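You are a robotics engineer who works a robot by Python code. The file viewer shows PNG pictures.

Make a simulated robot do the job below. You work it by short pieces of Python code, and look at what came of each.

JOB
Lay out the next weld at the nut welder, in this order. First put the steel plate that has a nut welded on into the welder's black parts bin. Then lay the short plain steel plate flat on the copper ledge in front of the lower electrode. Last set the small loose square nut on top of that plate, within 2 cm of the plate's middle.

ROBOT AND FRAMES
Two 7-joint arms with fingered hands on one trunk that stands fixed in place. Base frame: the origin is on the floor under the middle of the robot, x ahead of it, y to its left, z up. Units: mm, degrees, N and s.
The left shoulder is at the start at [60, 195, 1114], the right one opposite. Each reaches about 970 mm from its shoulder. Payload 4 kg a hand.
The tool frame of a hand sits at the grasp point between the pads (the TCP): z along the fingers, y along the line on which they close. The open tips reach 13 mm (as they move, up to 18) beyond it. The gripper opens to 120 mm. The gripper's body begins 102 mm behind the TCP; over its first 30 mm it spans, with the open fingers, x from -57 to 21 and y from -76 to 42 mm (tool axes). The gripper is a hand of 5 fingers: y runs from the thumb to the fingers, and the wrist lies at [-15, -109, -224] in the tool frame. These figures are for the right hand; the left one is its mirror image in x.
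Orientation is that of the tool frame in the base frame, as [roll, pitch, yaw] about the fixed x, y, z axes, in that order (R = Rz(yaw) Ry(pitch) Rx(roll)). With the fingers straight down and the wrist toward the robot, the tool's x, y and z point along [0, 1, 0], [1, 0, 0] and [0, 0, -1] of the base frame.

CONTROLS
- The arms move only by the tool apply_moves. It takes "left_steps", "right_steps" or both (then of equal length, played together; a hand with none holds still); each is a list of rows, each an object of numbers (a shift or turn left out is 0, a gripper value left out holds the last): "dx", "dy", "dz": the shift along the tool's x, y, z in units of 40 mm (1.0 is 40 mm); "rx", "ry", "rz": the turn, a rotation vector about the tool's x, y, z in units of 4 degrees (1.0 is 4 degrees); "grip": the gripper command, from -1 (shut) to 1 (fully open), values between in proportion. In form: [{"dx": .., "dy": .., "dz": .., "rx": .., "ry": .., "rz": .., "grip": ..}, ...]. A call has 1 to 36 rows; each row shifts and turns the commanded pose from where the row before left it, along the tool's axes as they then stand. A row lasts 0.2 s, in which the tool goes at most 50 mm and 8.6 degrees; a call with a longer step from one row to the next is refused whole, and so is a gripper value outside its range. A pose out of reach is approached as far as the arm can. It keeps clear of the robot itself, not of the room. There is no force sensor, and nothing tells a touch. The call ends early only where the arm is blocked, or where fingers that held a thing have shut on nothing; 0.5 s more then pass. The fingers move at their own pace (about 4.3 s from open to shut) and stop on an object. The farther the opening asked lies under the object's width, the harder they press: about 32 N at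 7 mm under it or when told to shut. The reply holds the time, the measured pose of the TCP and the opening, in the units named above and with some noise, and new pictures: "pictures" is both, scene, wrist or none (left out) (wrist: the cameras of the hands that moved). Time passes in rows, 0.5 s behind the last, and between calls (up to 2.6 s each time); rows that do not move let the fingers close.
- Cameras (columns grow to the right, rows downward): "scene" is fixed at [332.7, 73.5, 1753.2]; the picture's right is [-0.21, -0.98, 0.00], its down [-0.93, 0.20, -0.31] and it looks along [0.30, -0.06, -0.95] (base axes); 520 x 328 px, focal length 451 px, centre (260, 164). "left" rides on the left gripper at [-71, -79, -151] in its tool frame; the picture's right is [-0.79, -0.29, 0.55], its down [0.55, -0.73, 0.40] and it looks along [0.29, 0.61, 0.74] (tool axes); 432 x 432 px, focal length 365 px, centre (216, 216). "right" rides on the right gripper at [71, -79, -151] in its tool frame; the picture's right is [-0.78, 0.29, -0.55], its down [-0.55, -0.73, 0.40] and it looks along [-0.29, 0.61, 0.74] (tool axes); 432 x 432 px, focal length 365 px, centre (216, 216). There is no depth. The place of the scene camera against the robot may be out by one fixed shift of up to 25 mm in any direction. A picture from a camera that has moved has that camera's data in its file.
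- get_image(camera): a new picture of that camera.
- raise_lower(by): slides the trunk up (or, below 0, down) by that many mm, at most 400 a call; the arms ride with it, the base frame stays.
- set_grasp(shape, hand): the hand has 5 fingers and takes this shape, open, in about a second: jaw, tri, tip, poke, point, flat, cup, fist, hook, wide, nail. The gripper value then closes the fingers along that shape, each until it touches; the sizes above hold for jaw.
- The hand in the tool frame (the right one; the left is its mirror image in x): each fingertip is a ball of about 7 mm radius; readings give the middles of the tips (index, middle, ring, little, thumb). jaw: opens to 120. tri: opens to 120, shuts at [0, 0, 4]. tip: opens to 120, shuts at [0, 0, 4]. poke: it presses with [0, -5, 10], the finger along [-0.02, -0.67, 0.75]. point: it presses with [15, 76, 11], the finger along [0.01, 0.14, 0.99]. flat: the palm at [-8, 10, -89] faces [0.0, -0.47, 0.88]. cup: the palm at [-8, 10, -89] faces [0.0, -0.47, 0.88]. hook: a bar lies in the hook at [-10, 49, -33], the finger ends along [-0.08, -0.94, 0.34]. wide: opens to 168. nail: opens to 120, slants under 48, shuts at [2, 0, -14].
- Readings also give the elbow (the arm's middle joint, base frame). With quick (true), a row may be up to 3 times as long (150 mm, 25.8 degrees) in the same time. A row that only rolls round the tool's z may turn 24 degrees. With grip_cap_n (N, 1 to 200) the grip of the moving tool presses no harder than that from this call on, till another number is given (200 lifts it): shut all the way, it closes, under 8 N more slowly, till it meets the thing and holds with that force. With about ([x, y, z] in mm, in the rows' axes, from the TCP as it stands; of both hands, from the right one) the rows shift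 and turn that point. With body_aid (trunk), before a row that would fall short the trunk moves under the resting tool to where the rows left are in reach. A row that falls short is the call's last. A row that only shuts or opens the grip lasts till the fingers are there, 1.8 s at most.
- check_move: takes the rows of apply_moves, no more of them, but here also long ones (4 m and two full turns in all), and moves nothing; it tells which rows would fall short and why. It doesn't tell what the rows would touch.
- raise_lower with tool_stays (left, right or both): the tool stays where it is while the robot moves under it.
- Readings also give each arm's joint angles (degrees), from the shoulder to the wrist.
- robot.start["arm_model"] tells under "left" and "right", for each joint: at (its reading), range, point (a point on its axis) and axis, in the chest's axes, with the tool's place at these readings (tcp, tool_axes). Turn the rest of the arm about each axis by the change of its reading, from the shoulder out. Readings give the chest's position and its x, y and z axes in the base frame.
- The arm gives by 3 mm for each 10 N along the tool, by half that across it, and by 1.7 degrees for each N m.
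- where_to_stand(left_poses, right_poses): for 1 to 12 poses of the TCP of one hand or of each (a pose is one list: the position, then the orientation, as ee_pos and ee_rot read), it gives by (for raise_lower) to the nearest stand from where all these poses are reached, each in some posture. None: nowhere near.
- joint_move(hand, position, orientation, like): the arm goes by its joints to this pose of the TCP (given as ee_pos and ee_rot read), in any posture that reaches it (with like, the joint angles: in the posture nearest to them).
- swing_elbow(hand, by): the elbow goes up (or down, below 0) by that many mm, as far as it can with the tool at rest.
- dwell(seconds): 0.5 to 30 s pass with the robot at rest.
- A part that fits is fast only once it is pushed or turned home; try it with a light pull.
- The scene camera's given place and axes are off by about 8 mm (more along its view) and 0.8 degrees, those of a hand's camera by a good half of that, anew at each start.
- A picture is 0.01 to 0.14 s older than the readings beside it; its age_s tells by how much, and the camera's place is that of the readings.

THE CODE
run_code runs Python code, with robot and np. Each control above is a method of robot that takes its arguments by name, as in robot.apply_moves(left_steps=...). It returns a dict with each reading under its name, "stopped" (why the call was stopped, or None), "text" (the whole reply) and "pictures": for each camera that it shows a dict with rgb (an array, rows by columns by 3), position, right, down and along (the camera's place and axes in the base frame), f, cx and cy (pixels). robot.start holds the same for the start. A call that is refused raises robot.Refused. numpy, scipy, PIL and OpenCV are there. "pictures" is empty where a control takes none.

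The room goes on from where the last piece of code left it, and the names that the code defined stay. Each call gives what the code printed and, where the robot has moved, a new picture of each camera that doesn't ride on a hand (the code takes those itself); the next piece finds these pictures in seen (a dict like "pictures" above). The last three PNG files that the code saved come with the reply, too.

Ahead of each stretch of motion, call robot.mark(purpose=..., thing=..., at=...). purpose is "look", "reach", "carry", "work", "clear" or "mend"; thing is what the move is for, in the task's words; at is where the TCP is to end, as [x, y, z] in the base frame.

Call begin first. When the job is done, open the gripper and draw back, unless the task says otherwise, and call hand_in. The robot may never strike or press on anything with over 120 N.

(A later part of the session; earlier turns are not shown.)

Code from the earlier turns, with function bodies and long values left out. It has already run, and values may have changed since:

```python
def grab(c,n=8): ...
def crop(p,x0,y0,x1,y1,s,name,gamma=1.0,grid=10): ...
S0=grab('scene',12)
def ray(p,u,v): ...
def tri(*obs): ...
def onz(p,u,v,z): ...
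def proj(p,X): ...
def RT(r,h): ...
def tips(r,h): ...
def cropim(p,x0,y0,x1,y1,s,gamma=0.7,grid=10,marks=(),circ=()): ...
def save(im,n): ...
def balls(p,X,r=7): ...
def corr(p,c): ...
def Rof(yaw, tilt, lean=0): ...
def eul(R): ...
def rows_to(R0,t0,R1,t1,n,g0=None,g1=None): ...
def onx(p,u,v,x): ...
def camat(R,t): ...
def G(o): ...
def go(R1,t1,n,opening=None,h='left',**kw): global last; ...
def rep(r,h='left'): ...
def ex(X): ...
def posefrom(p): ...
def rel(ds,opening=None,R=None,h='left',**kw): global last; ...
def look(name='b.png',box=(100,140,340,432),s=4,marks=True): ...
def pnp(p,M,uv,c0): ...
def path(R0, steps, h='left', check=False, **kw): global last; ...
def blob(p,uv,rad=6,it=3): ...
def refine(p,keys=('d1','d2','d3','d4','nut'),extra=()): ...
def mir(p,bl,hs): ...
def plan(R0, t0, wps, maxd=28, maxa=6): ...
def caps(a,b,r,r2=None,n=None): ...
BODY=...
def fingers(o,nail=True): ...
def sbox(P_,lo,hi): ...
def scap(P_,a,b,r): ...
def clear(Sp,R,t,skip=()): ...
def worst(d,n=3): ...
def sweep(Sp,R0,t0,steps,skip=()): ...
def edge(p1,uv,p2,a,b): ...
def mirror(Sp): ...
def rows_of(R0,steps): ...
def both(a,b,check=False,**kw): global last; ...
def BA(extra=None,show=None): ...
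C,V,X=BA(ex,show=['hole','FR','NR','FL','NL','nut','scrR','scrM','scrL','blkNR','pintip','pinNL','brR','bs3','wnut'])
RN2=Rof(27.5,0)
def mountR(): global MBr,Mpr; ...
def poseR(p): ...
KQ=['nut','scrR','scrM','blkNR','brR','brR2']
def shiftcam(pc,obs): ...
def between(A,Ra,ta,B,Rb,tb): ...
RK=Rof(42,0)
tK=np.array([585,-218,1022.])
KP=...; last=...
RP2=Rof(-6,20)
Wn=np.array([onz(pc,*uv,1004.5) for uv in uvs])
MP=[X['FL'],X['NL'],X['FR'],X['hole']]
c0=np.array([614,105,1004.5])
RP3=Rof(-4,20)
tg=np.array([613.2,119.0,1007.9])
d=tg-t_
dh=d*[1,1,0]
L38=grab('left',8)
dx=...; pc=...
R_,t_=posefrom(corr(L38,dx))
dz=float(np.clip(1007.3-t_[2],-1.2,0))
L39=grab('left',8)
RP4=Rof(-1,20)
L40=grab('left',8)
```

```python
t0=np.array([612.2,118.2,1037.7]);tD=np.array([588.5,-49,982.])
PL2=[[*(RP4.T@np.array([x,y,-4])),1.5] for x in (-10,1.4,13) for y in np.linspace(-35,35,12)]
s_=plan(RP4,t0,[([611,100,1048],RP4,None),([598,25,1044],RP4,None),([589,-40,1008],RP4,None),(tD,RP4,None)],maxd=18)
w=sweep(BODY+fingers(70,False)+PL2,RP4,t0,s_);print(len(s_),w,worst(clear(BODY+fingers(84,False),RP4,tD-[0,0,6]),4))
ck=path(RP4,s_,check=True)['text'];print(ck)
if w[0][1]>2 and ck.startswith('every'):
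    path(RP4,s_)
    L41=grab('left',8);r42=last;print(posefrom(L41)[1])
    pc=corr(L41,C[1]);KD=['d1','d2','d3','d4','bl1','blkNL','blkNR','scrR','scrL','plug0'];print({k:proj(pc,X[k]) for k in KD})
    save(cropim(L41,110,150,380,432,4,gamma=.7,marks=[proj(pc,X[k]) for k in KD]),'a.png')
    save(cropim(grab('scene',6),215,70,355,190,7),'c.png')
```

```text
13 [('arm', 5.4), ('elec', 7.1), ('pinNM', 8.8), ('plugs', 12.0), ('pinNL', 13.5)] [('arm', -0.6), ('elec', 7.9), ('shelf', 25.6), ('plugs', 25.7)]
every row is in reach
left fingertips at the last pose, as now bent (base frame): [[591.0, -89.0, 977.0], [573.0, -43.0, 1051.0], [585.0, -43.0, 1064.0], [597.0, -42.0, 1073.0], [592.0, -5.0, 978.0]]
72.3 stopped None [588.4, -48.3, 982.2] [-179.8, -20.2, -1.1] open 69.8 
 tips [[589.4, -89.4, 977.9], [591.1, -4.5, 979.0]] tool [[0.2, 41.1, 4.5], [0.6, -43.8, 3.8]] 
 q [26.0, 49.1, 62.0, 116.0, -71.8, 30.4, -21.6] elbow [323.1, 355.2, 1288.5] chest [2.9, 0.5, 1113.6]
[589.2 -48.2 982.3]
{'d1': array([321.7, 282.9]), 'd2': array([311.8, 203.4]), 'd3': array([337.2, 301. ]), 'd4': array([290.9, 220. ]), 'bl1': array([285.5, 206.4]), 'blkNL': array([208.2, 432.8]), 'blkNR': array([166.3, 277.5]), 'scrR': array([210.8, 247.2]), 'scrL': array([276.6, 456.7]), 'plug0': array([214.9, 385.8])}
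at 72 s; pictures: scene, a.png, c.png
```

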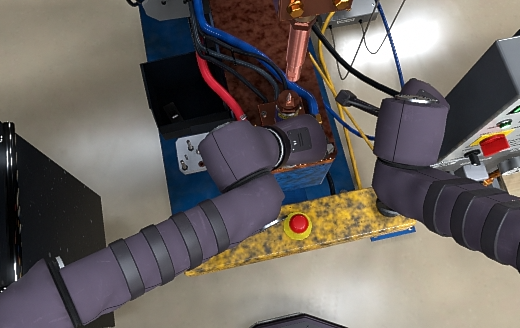

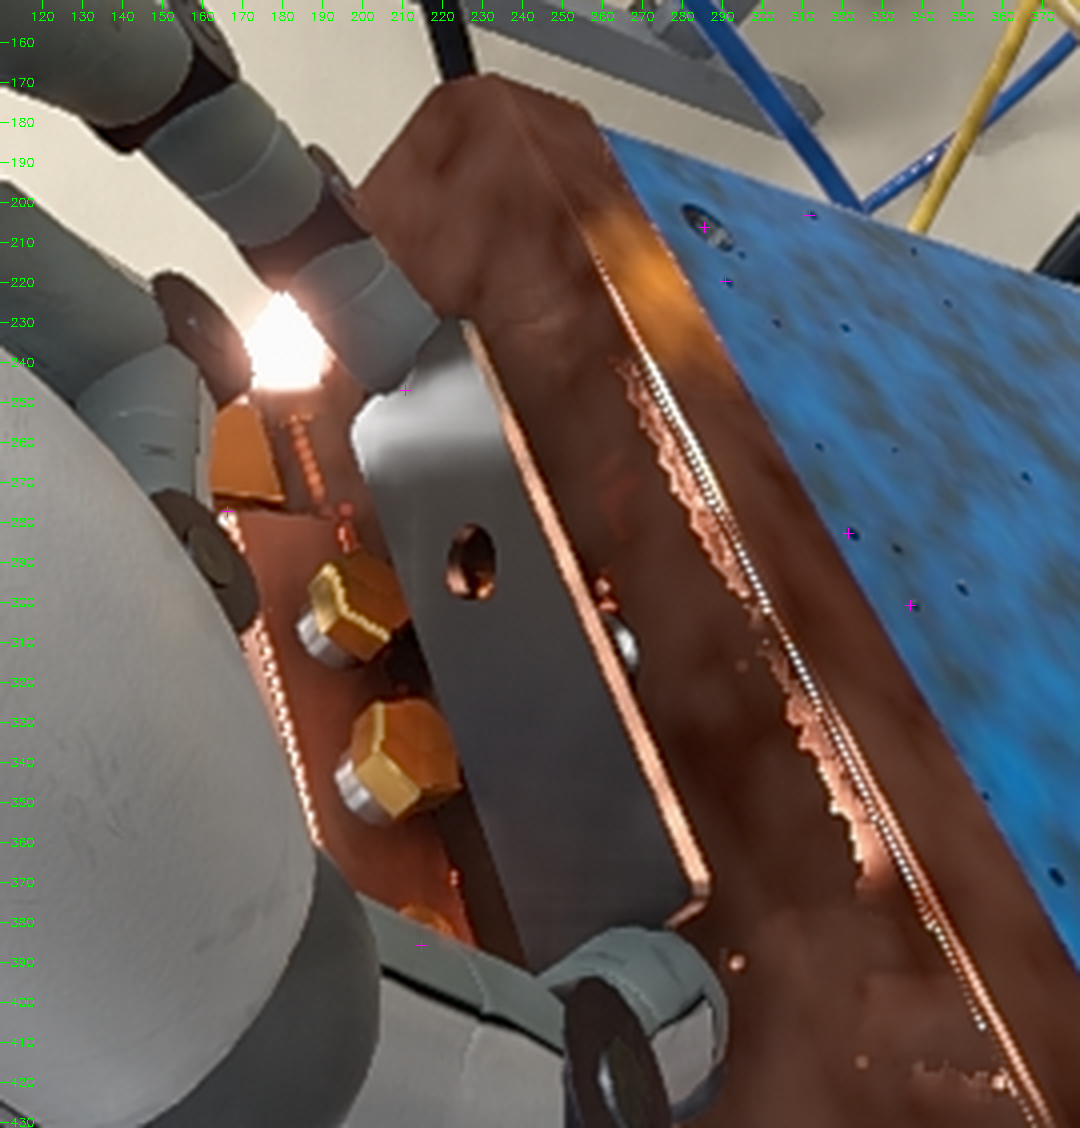

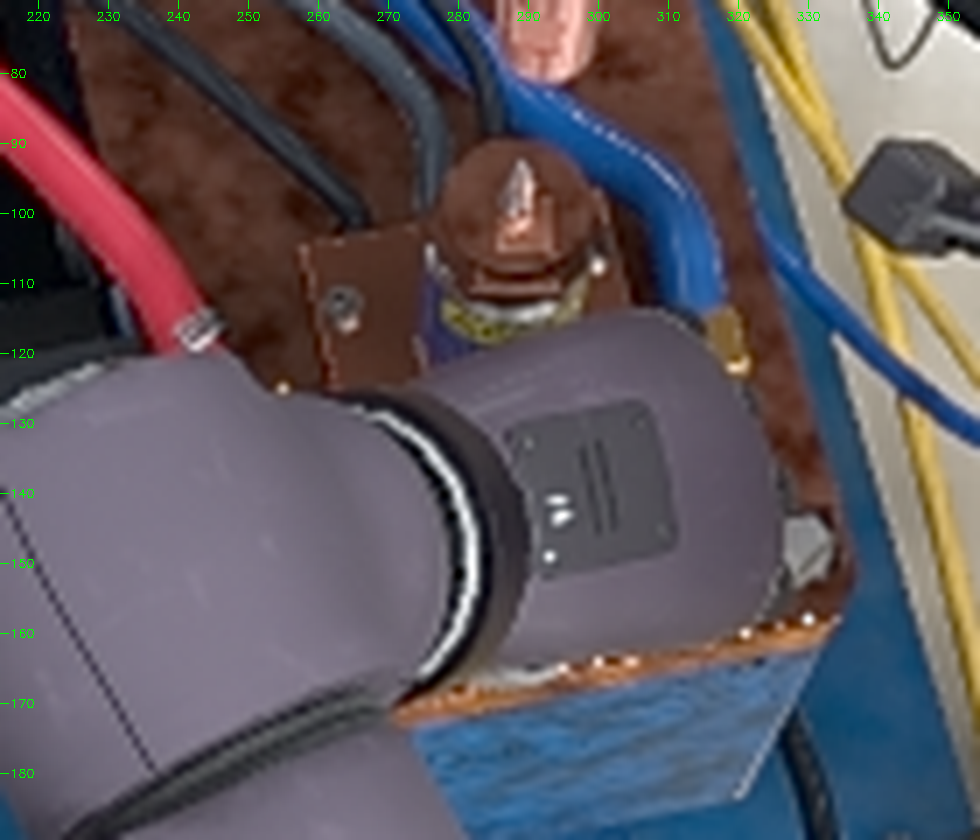

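```python
rel([[0,0,-4],[0,0,-2.8],[0,0,0],[0,0,0],[0,0,0]],opening=[None,None,70,74,83],R=RP4)
L42=grab('left',8);r43=last;print(posefrom(L42)[1])
save(cropim(L42,110,150,380,432,4,gamma=.7),'a.png')
```

```text
74.3 stopped None [588.2, -50.4, 977.5] [179.7, -20.3, -0.9] open 84.1 
 tips [[589.2, -100.7, 973.2], [590.6, -0.5, 973.4]] tool [[0.2, 50.3, 4.9], [0.1, -50.0, 4.1]] 
 q [25.9, 49.3, 61.3, 116.2, -72.6, 29.4, -21.1] elbow [326.2, 353.9, 1286.5] chest [2.7, 0.6, 1113.6]
[590.3 -48.7 978.6]
at 74 s; pictures: scene, a.png
```

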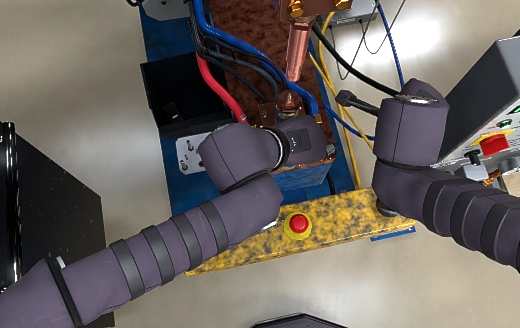

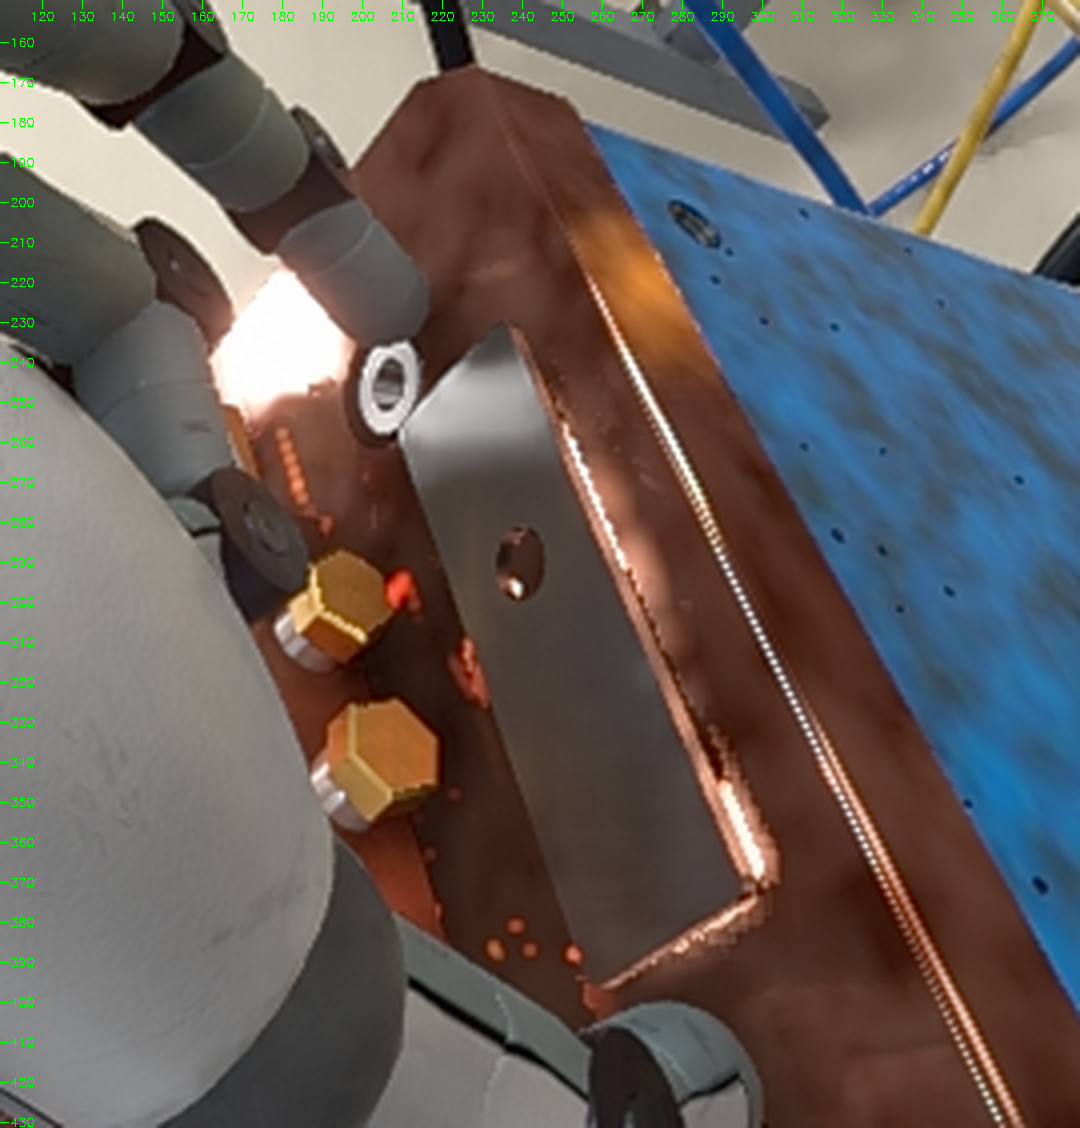

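```python
pc=corr(L42,C[1])
pc,dx=shiftcam(pc,[(X[k],blob(L42,proj(pc,X[k]),rad=4)[0]) for k in ['d1','d2','d3','d4']]+[(X['scrR'],(206.8,246))])
R_,tL1=posefrom(corr(L42,dx));print(tL1)
uvs=[(257,398),(297.5,370.5),(208.5,256.5),(239.3,290.3),(235.3,228.7)]
x,e=pnp(pc,np.array(MP+[X['NR']])-c0+[590,-49,966],uvs,np.array([590,-49,966.]));print('pnp centre',x[:3]+[590,-49,966],np.degrees(x[3:]),e)
Wp=np.array([onz(pc,*uv,965.7) for uv in uvs]);print(Wp);mid=Wp[[0,1,2,4]].mean(0);print('middle',mid)
RS=Rof(6,0)
offT=RN2.T@(np.array([592.4,-89.5,0])-np.array([591,-90.2,0]));print(offT)
tS=np.array([mid[0],mid[1],960.])-RS@offT
tSh=tS+[0,0,10]
sR=plan(RK,tK,[([580,-125,1012],Rof(38,0),None),([585,-62,995],Rof(17,0),None),(tSh,RS,None)],maxd=17,maxa=5)
print(len(sR),sweep(mirror(BODY+fingers(10)),RK,tK,sR),worst(clear(mirror(BODY+fingers(24)),RS,tS),5))
RE=Rof(35,15);tE=np.array([545,235,1110.])
tL1c=np.array([589,-49,975.5])
sL=plan(RP4,tL1c,[([585,-47,1005],RP4,None),([565,50,1070],Rof(5,20),None),(tE,RE,None)],maxd=36)
print(len(sL),sweep(BODY+fingers(84,False),RP4,tL1c,sL))
def poses(R0,t0,steps,n,delay=0):
    out=[(R0,np.array(t0,float))]*delay;R=R0;p=np.array(t0,float)
    for d,Rn,o in steps: p=p+d;R=R if Rn is None else Rn;out.append((R,p))
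    return out+[out[-1]]*(n-len(out))
dl=3;n=len(sR)+dl
print([round(between(BODY+fingers(84,False),*a_,mirror(BODY+fingers(10)),*b_)) for a_,b_ in zip(poses(RP4,tL1c,sL,n),poses(RK,tK,sR,n,dl))])
print('left cam sees plate at',proj(camat(RE,tE),mid))
a,b=rows_of(RP4,sL),[dict(dx=0.)]*dl+rows_of(RK,sR)
print(both(a,b,check=True)['text'])
save(cropim(grab('right',4),150,190,290,380,4,gamma=.6),'b.png')
```

```text
[589.9 -49.  978.1]
pnp centre [588.9 -47.9 969. ] [ 1.1 -1.1 -0.3] 0.7997491312393663
[[605.5 -12.3 965.7]
 [579.2 -12.4 965.7]
 [604.3 -87.8 965.7]
 [592.2 -57.8 965.7]
 [579.1 -86.6 965.7]]
middle [592.  -49.8 965.7]
[1.6 0.  0. ]
14 [('arm', 10.0), ('plugs', 13.1), ('elec', 16.9), ('block', 22.2), ('brassR', 29.4)] [('arm', 0.0), ('plugs', 10.3), ('elec', 16.2), ('block', 19.2), ('brassR', 25.7)]
11 [('elec', 9.4), ('arm', 16.0), ('pin', 27.1), ('plugs', 27.4), ('block', 29.7)]
[52, 36, 41, 60, 73, 78, 88, 102, 121, 136, 140, 123, 103, 88, 77, 69, 66]
left cam sees plate at [330.   15.5]
every row is in reach
left fingertips at the last pose, as now bent (base frame): [[575.0, 195.0, 1106.0], [534.0, 238.0, 1167.0], [543.0, 247.0, 1181.0], [552.0, 254.0, 1191.0], [517.0, 277.0, 1107.0]]
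right fingertips at the last pose, as now bent (base frame): [[591.0, -61.0, 985.0], [580.0, -46.0, 1039.0], [564.0, -45.0, 1047.0], [551.0, -46.0, 1053.0], [588.0, -36.0, 985.0]]
at 74 s; pictures: scene, b.png
```

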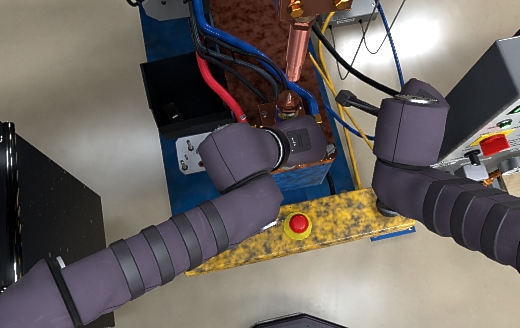

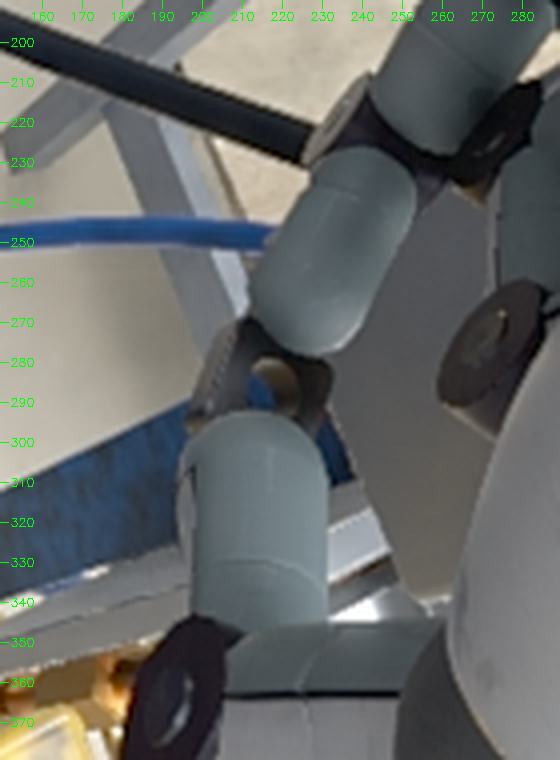

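```python
mid=np.array([590.5,-49,967.]);tS=np.array([mid[0],mid[1],960.])-RS@offT;tSh=tS+[0,0,10]
sR=plan(RK,tK,[([580,-125,1012],Rof(38,0),None),([585,-62,995],Rof(17,0),None),(tSh,RS,None)],maxd=17,maxa=5)
RE=Rof(8,20);tE=np.array([555,240,1095.])
sL=plan(RP4,tL1c,[([585,-48,1005],RP4,None),([568,50,1066],RP4,None),(tE,RE,None)],maxd=36)
dd=[round(between(BODY+fingers(84,False),*a_,mirror(BODY+fingers(10)),*b_)) for a_,b_ in zip(poses(RP4,tL1c,sL,n),poses(RK,tK,sR,n,dl))]
w=sweep(BODY+fingers(84,False),RP4,tL1c,sL);print(dd,w,np.cumsum([s[0] for s in sL],0)[:3])
a,b=rows_of(RP4,sL),[dict(dx=0.)]*dl+rows_of(RK,sR)
ck=both(a,b,check=True)['text'];print(ck[:40])
if min(dd)>25 and w[0][1]>5 and ck.startswith('every'):
    robot.mark(purpose='carry',thing='small loose square nut',at=tS.tolist())
    both(a,b)
    Q6=grab('right',8);L43=grab('left',8);r44=last;print(poseR(Q6)[1])
    pc=corr(Q6,C[2]);print({k:proj(pc,X[k]) for k in KQ})
    save(cropim(Q6,60,130,340,432,4,gamma=.65,marks=[proj(pc,X[k]) for k in KQ]+[proj(pc,mid)]),'a.png')
    u,v=proj(corr(L43,C[1]),mid).astype(int);print(u,v)
    save(cropim(L43,u-60,max(0,v-55),u+60,v+55,8,gamma=.6),'c.png')
```

```text
[52, 35, 41, 63, 80, 87, 99, 113, 131, 145, 149, 136, 117, 102, 89, 80, 76] [('elec', 9.5), ('arm', 16.1), ('pin', 27.1), ('plugs', 27.7), ('block', 29.7)] [[ -2.1   0.3  17.3]
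 [ -6.2   4.5  40. ]
 [-11.9  29.9  62.7]]
every row is in reach
left fingertips at
79.0 stopped None [555.1, 240.3, 1094.7] [-179.8, -20.1, 8.2] open 83.0 
 tips [[564.0, 193.1, 1089.6], [549.9, 289.0, 1090.9]] tool [[0.2, 48.0, 5.3], [0.4, -48.9, 4.4]] 
 q [78.1, 43.2, 104.1, 116.0, -44.4, 53.8, -52.1] elbow [145.6, 492.3, 1285.7] chest [2.1, 1.0, 1114.1]
79.0 stopped None [585.9, -49.6, 969.9] [179.7, 0.0, 6.1] open 9.4 
 tips [[589.2, -60.4, 983.3], [585.7, -34.7, 983.8]] tool [[2.1, 11.2, -13.3], [1.4, -14.8, -14.0]] 
 q [-32.0, 45.8, 0.4, 97.0, -49.5, 79.0, 144.6] elbow [296.4, -131.3, 1369.1] chest [2.1, 1.0, 1114.1]
[587.8 -49.1 970.4]
{'nut': array([230.9, 229.3]), 'scrR': array([210.6, 212.4]), 'scrM': array([186.6, 300.4]), 'blkNR': array([193.4, 179.4]), 'brR': array([202.8, 142.4]), 'brR2': array([188.8, 162.2])}
235 78
at 79 s; pictures: scene, a.png, c.png
```

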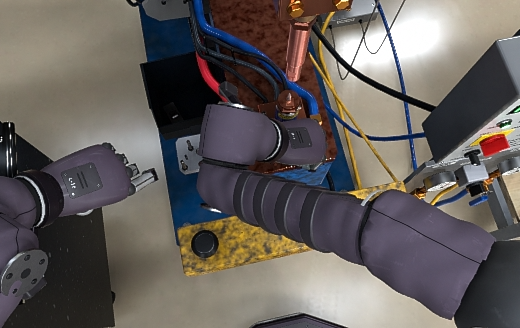

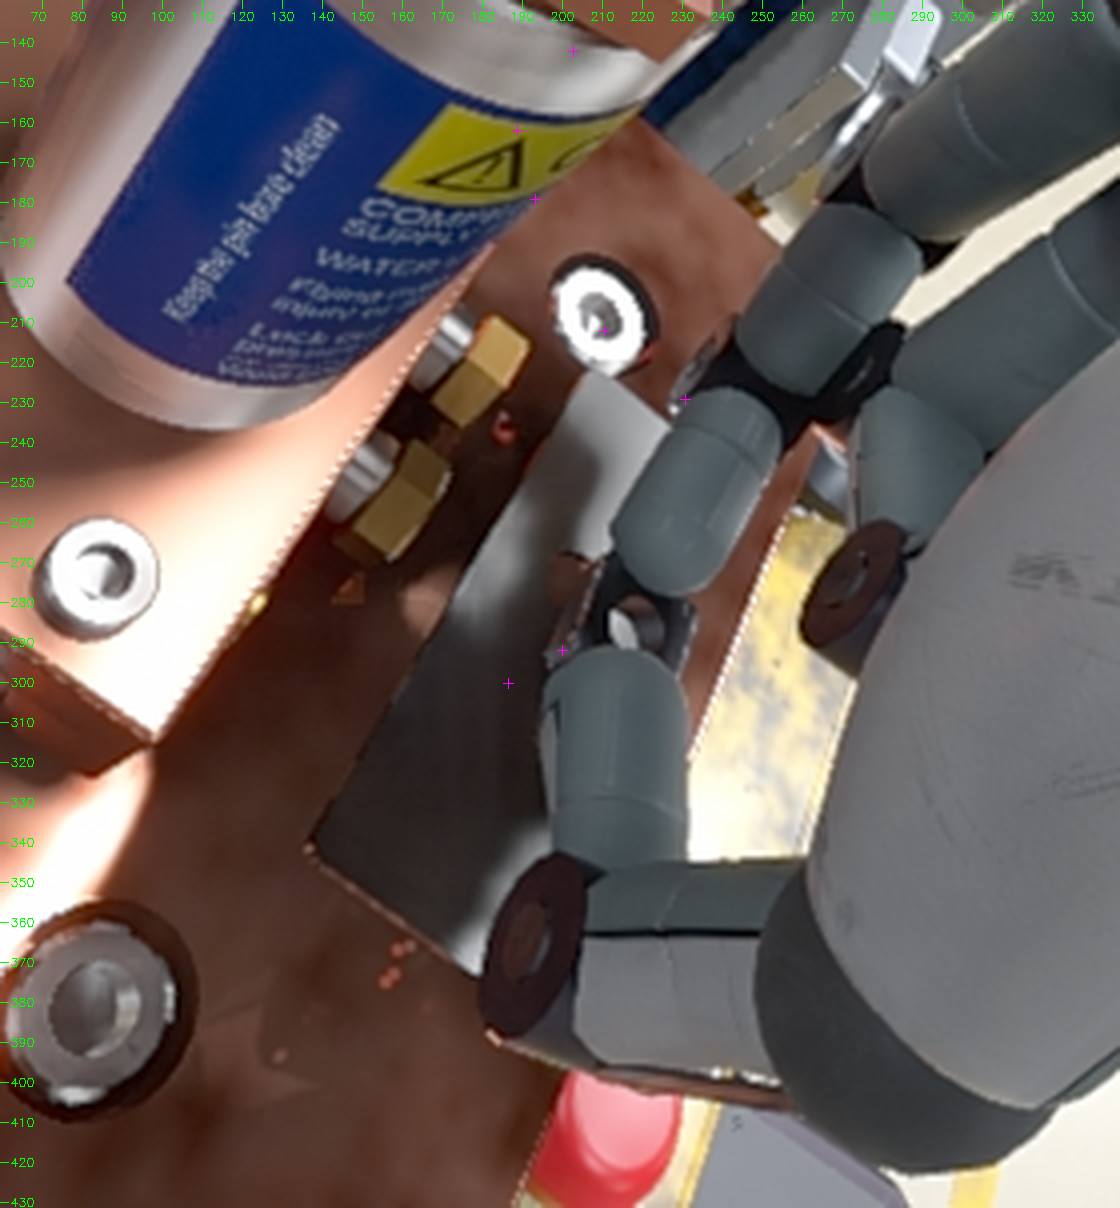

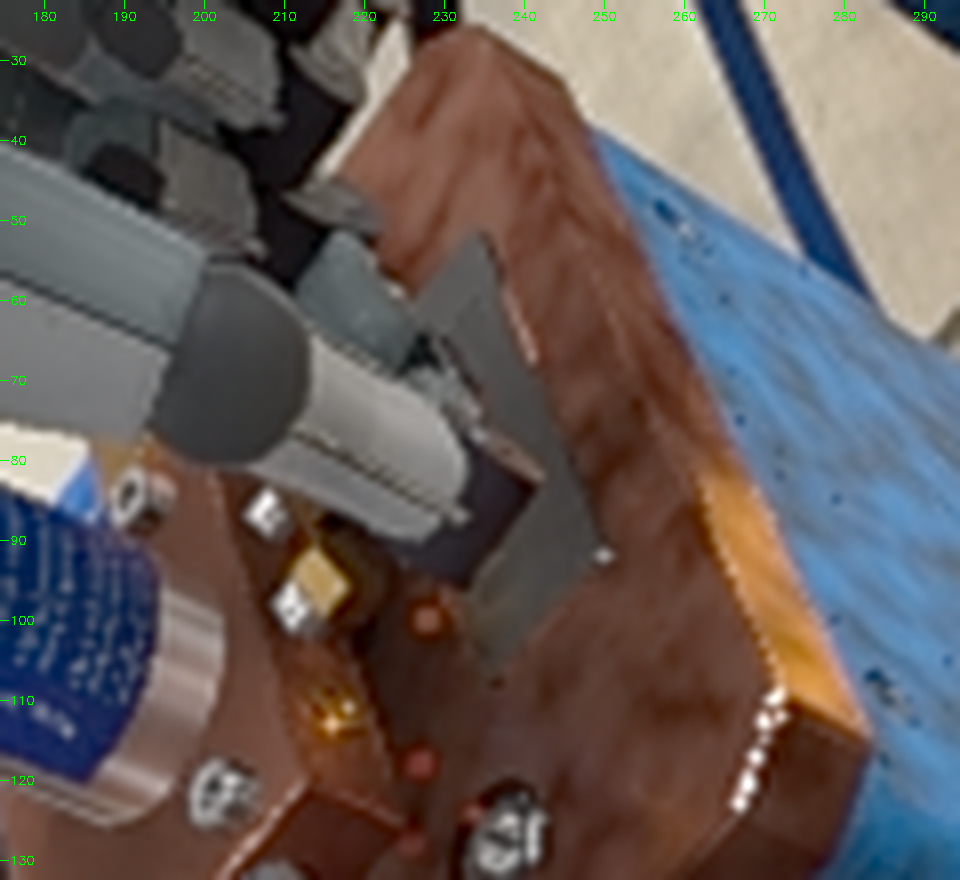

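```python
pc,dx=shiftcam(corr(Q6,C[2]),[(X['scrR'],(209.3,209)),(X['scrL'],(82,382.5)),(X['blkNL'],(97.5,315.5))])
R_,t_=poseR(corr(Q6,dx));print(t_)
l42=shiftcam(corr(L42,C[1]),[(X[k],blob(L42,proj(corr(L42,C[1]),X[k]),rad=4)[0]) for k in ['d1','d2','d3','d4']]+[(X['scrR'],(206.8,246))])[0]
fr=tri((pc,207,220.5),(l42,208.5,256.5));fl=tri((pc,137.5,340),(l42,257,398));print(fr,fl)
m=(fr[0]+fl[0])/2-[12.3,0,0];nutp=onz(pc,218.5,285,t_[2]+13.4);print('middle',m,'nut',nutp)
d=np.array([np.clip(m[0]-nutp[0],-3,3),np.clip(m[1]-nutp[1],-3,3),959.6-t_[2]]);print(d)
rel([d*[.6,.6,.45],d*[.4,.4,.35],d*[0,0,.2]],R=RS,h='right')
Q7=grab('right',8);r45=last;print(poseR(Q7)[1])
pe=dict(pc);pe['position']=pc['position']+d
save(cropim(Q7,70,150,320,420,4,gamma=.65,marks=[proj(pe,X[k]) for k in ['scrR','scrL','blkNL']]),'a.png')
save(cropim(grab('left',8),195,40,275,120,10,gamma=.6),'c.png')
```

```text
[585.9 -49.9 968.8]
(array([603.8, -87.2, 966.1]), [0.2, 0.2]) (array([604.5, -12.7, 966.9]), [0.7, 0.7])
middle [591.9 -49.9 966.5] nut [588.7 -48.7 982.2]
[ 3.  -1.3 -9.2]
80.0 stopped None [589.3, -50.2, 960.9] [179.5, 0.1, 6.1] open 9.4 
 tips [[592.6, -61.0, 974.3], [589.1, -35.2, 974.8]] tool [[2.1, 11.2, -13.3], [1.4, -14.8, -14.0]] 
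 q [-31.6, 46.7, 0.0, 96.9, -49.9, 78.0, 144.9] elbow [299.4, -129.8, 1365.0] chest [2.0, 1.1, 1114.1]
[589.9 -50.6 960.8]
at 80 s; pictures: scene, a.png, c.png
```

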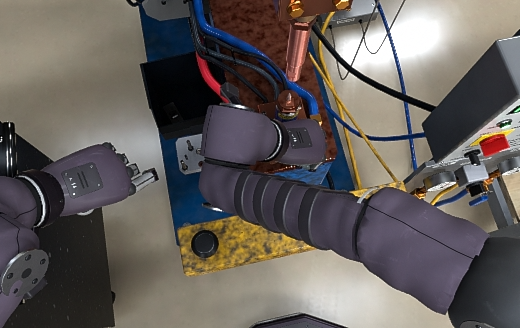

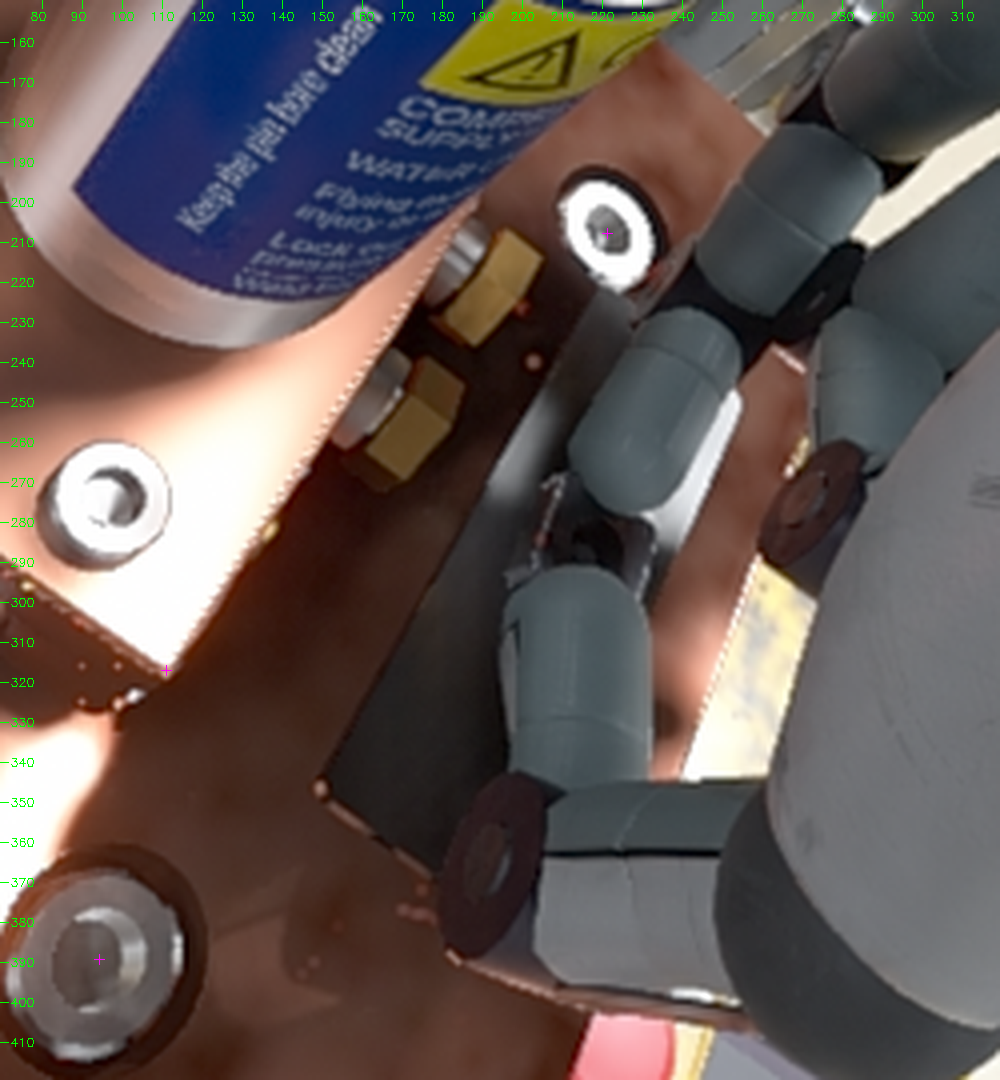

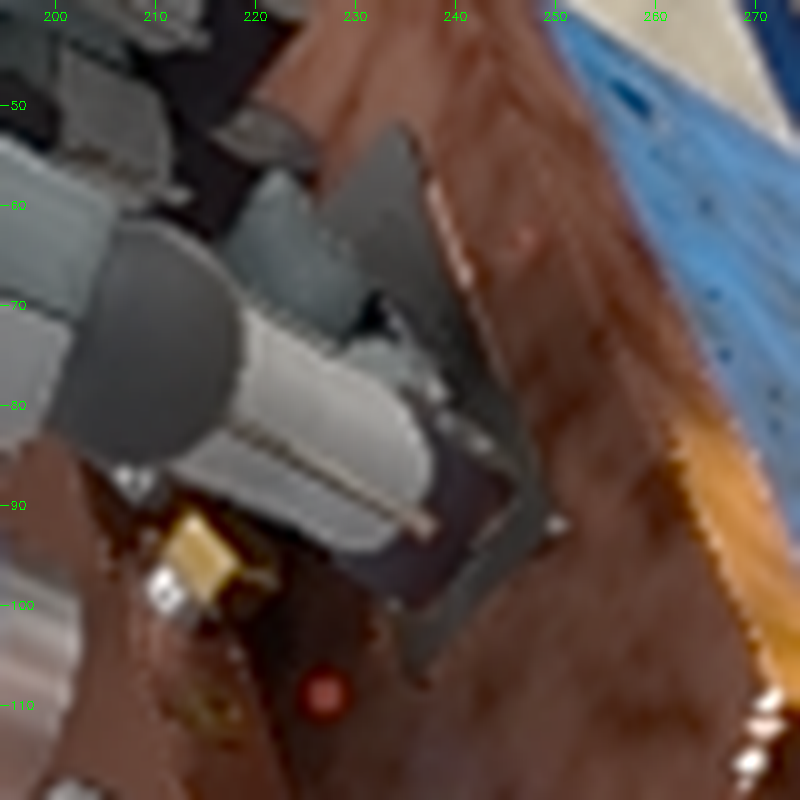

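```python
tS1=np.array([589.3,-50.8,960.]);RF=Rof(55,0);tF=np.array([555,-225,1075.])
sR=[([0,0,.5],None,21),([0,0,0],None,21),([0,0,6],None,21),([0,0,10],None,21)]+plan(RS,tS1+[0,0,16.5],[([582,-58,1002],Rof(17,0),21),([570,-125,1035],Rof(38,0),45),(tF,RF,60)],maxd=26,maxa=6)
w=sweep(mirror(BODY+fingers(21)),RS,tS1,sR,skip=('arm',));print(len(sR),w)
ck=path(RS,sR,h='right',check=True)['text'];print(ck[:60])
if w[0][1]>8 and ck.startswith('every'):
    robot.mark(purpose='clear',thing='small loose square nut',at=tF.tolist())
    path(RS,sR,h='right')
    SF=grab('scene',10);LF=grab('left',10)
    save(cropim(SF,235,80,345,200,9),'a.png')
    save(np.hstack([cropim(p,130,40,250,185,5,gamma=.45) for p in (S0,SF)]),'b.png')
    save(cropim(LF,185,30,285,130,9,gamma=.6),'c.png')
```

```text
16 [('plugs', 11.4), ('elec', 17.5), ('block', 20.5), ('brassR', 27.1), ('pin', 34.5)]
every row is in reach
right fingertips at the last pose, as 
84.4 stopped None [555.3, -224.3, 1077.3] [179.9, 0.4, 54.9] open 60.0 
 tips [[586.0, -245.8, 1081.0], [525.0, -202.8, 1082.6]] tool [[0.1, 37.5, -3.6], [0.1, -37.1, -5.4]] 
 q [-18.4, 7.5, -3.9, 126.8, -71.7, 47.5, 96.7] elbow [139.7, -288.8, 1446.5] chest [0.9, 0.5, 1113.2]
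at 84 s; pictures: scene, a.png, b.png, c.png
```

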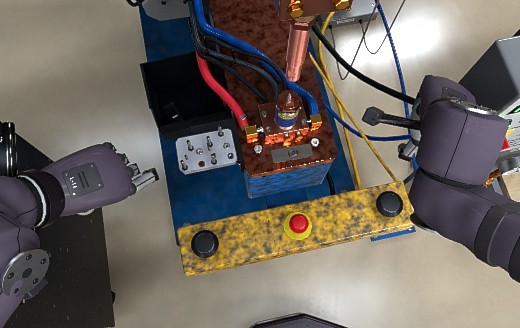

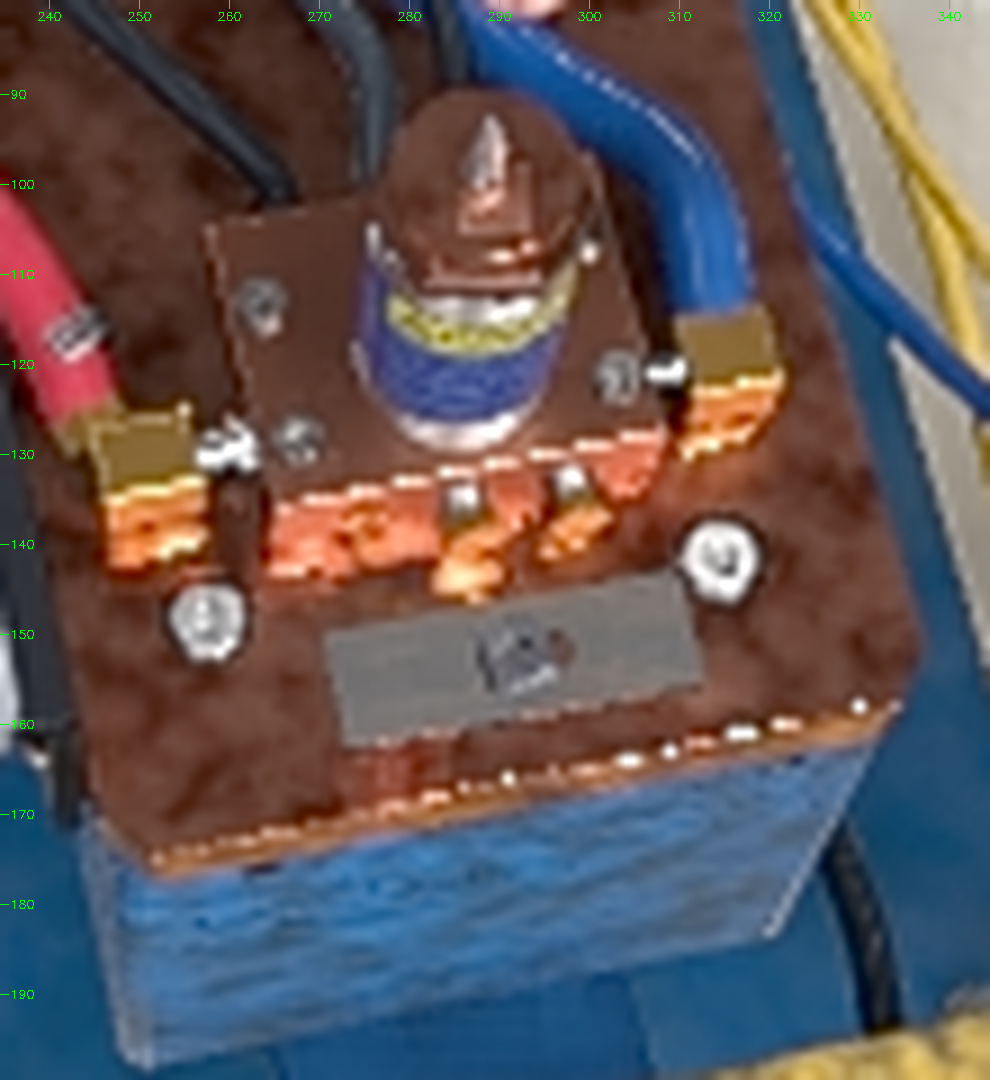

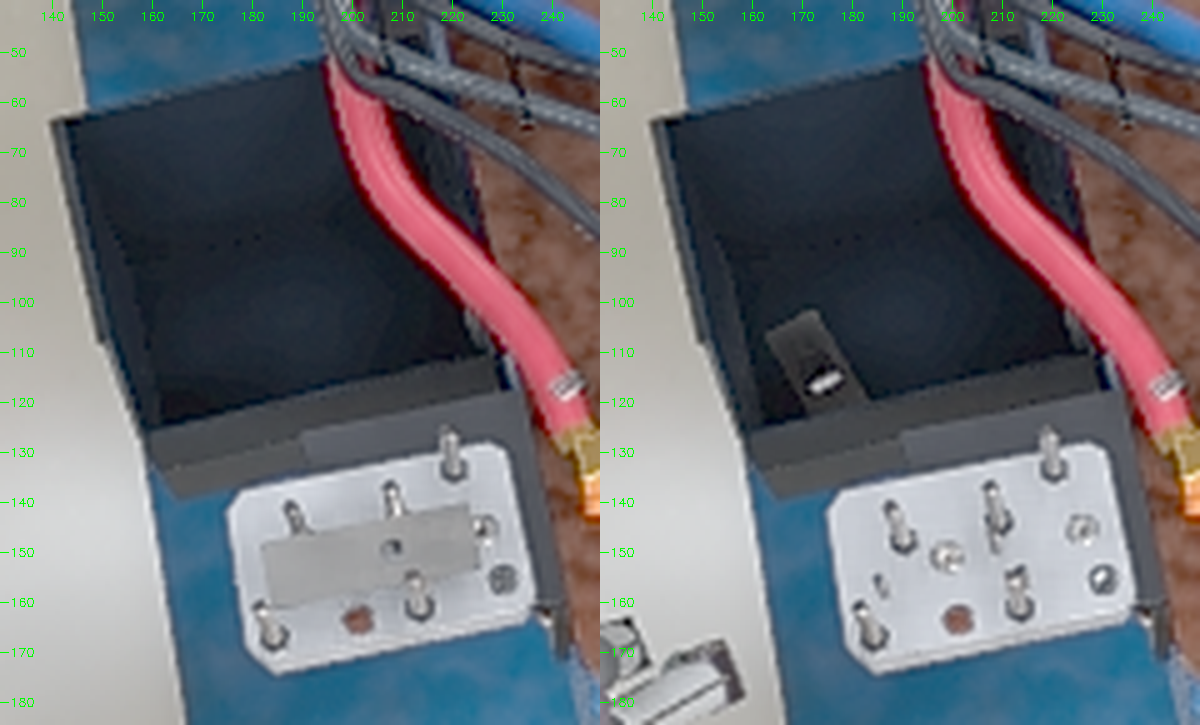

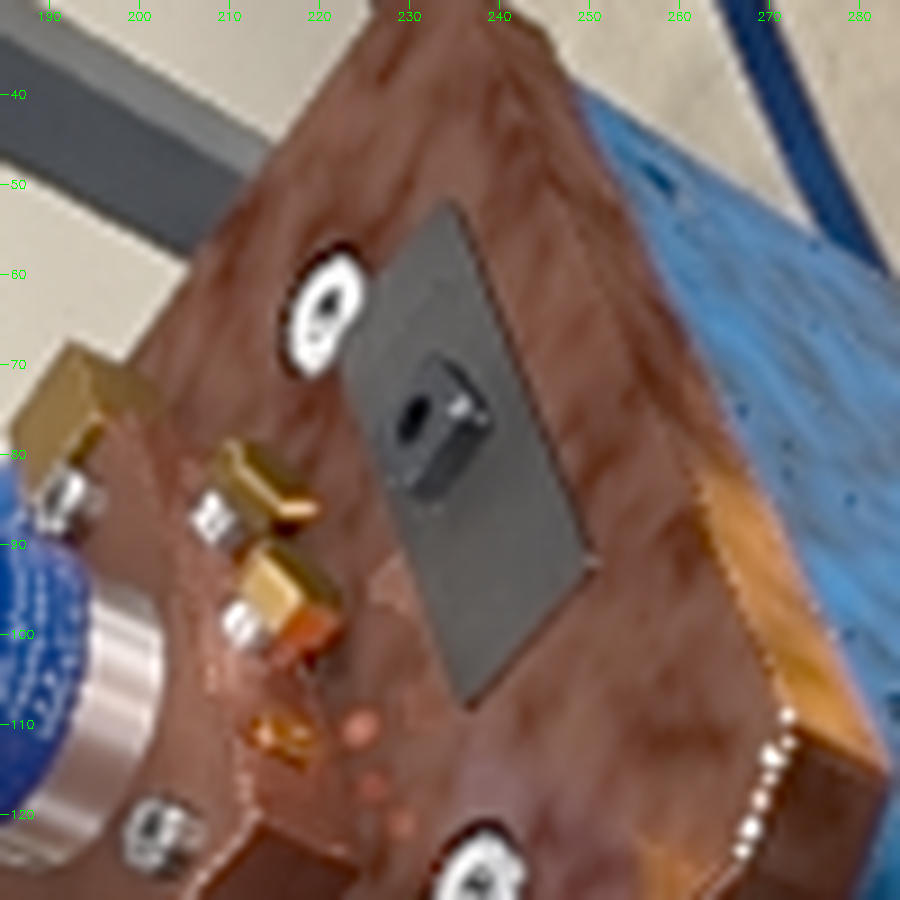

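```python
lf=corr(LF,C[1])
lf=shiftcam(lf,[(X['scrR'],(220.7,64.3)),(X['bs2'],(201,122)),(X['bs3'],(190.7,85))])[0]
cs=np.array([tri((V['S'],*a),(lf,*b))[0] for a,b in [((270.5,150),(236.3,108.5)),((272.7,162.7),(250,92)),((312.8,155.3),(234.3,51.3)),((310,142.5),(221,66))]])
nt=tri((V['S'],291.8,151.8),(lf,230.6,76))[0]
print(cs,cs.mean(0),nt,'offset',np.linalg.norm((nt-cs.mean(0))[:2]))
```

```text
[[604.5 -13.1 964.9]
 [579.3 -11.4 966.8]
 [578.8 -86.2 965.4]
 [602.8 -87.  967.2]] [591.3 -49.4 966.1] [590.6 -49.1 973. ] offset 0.7647004823129697
at 84 s; pictures: none, as the robot has not moved
```

Request:
hand_in()

```text
Handed in.
```

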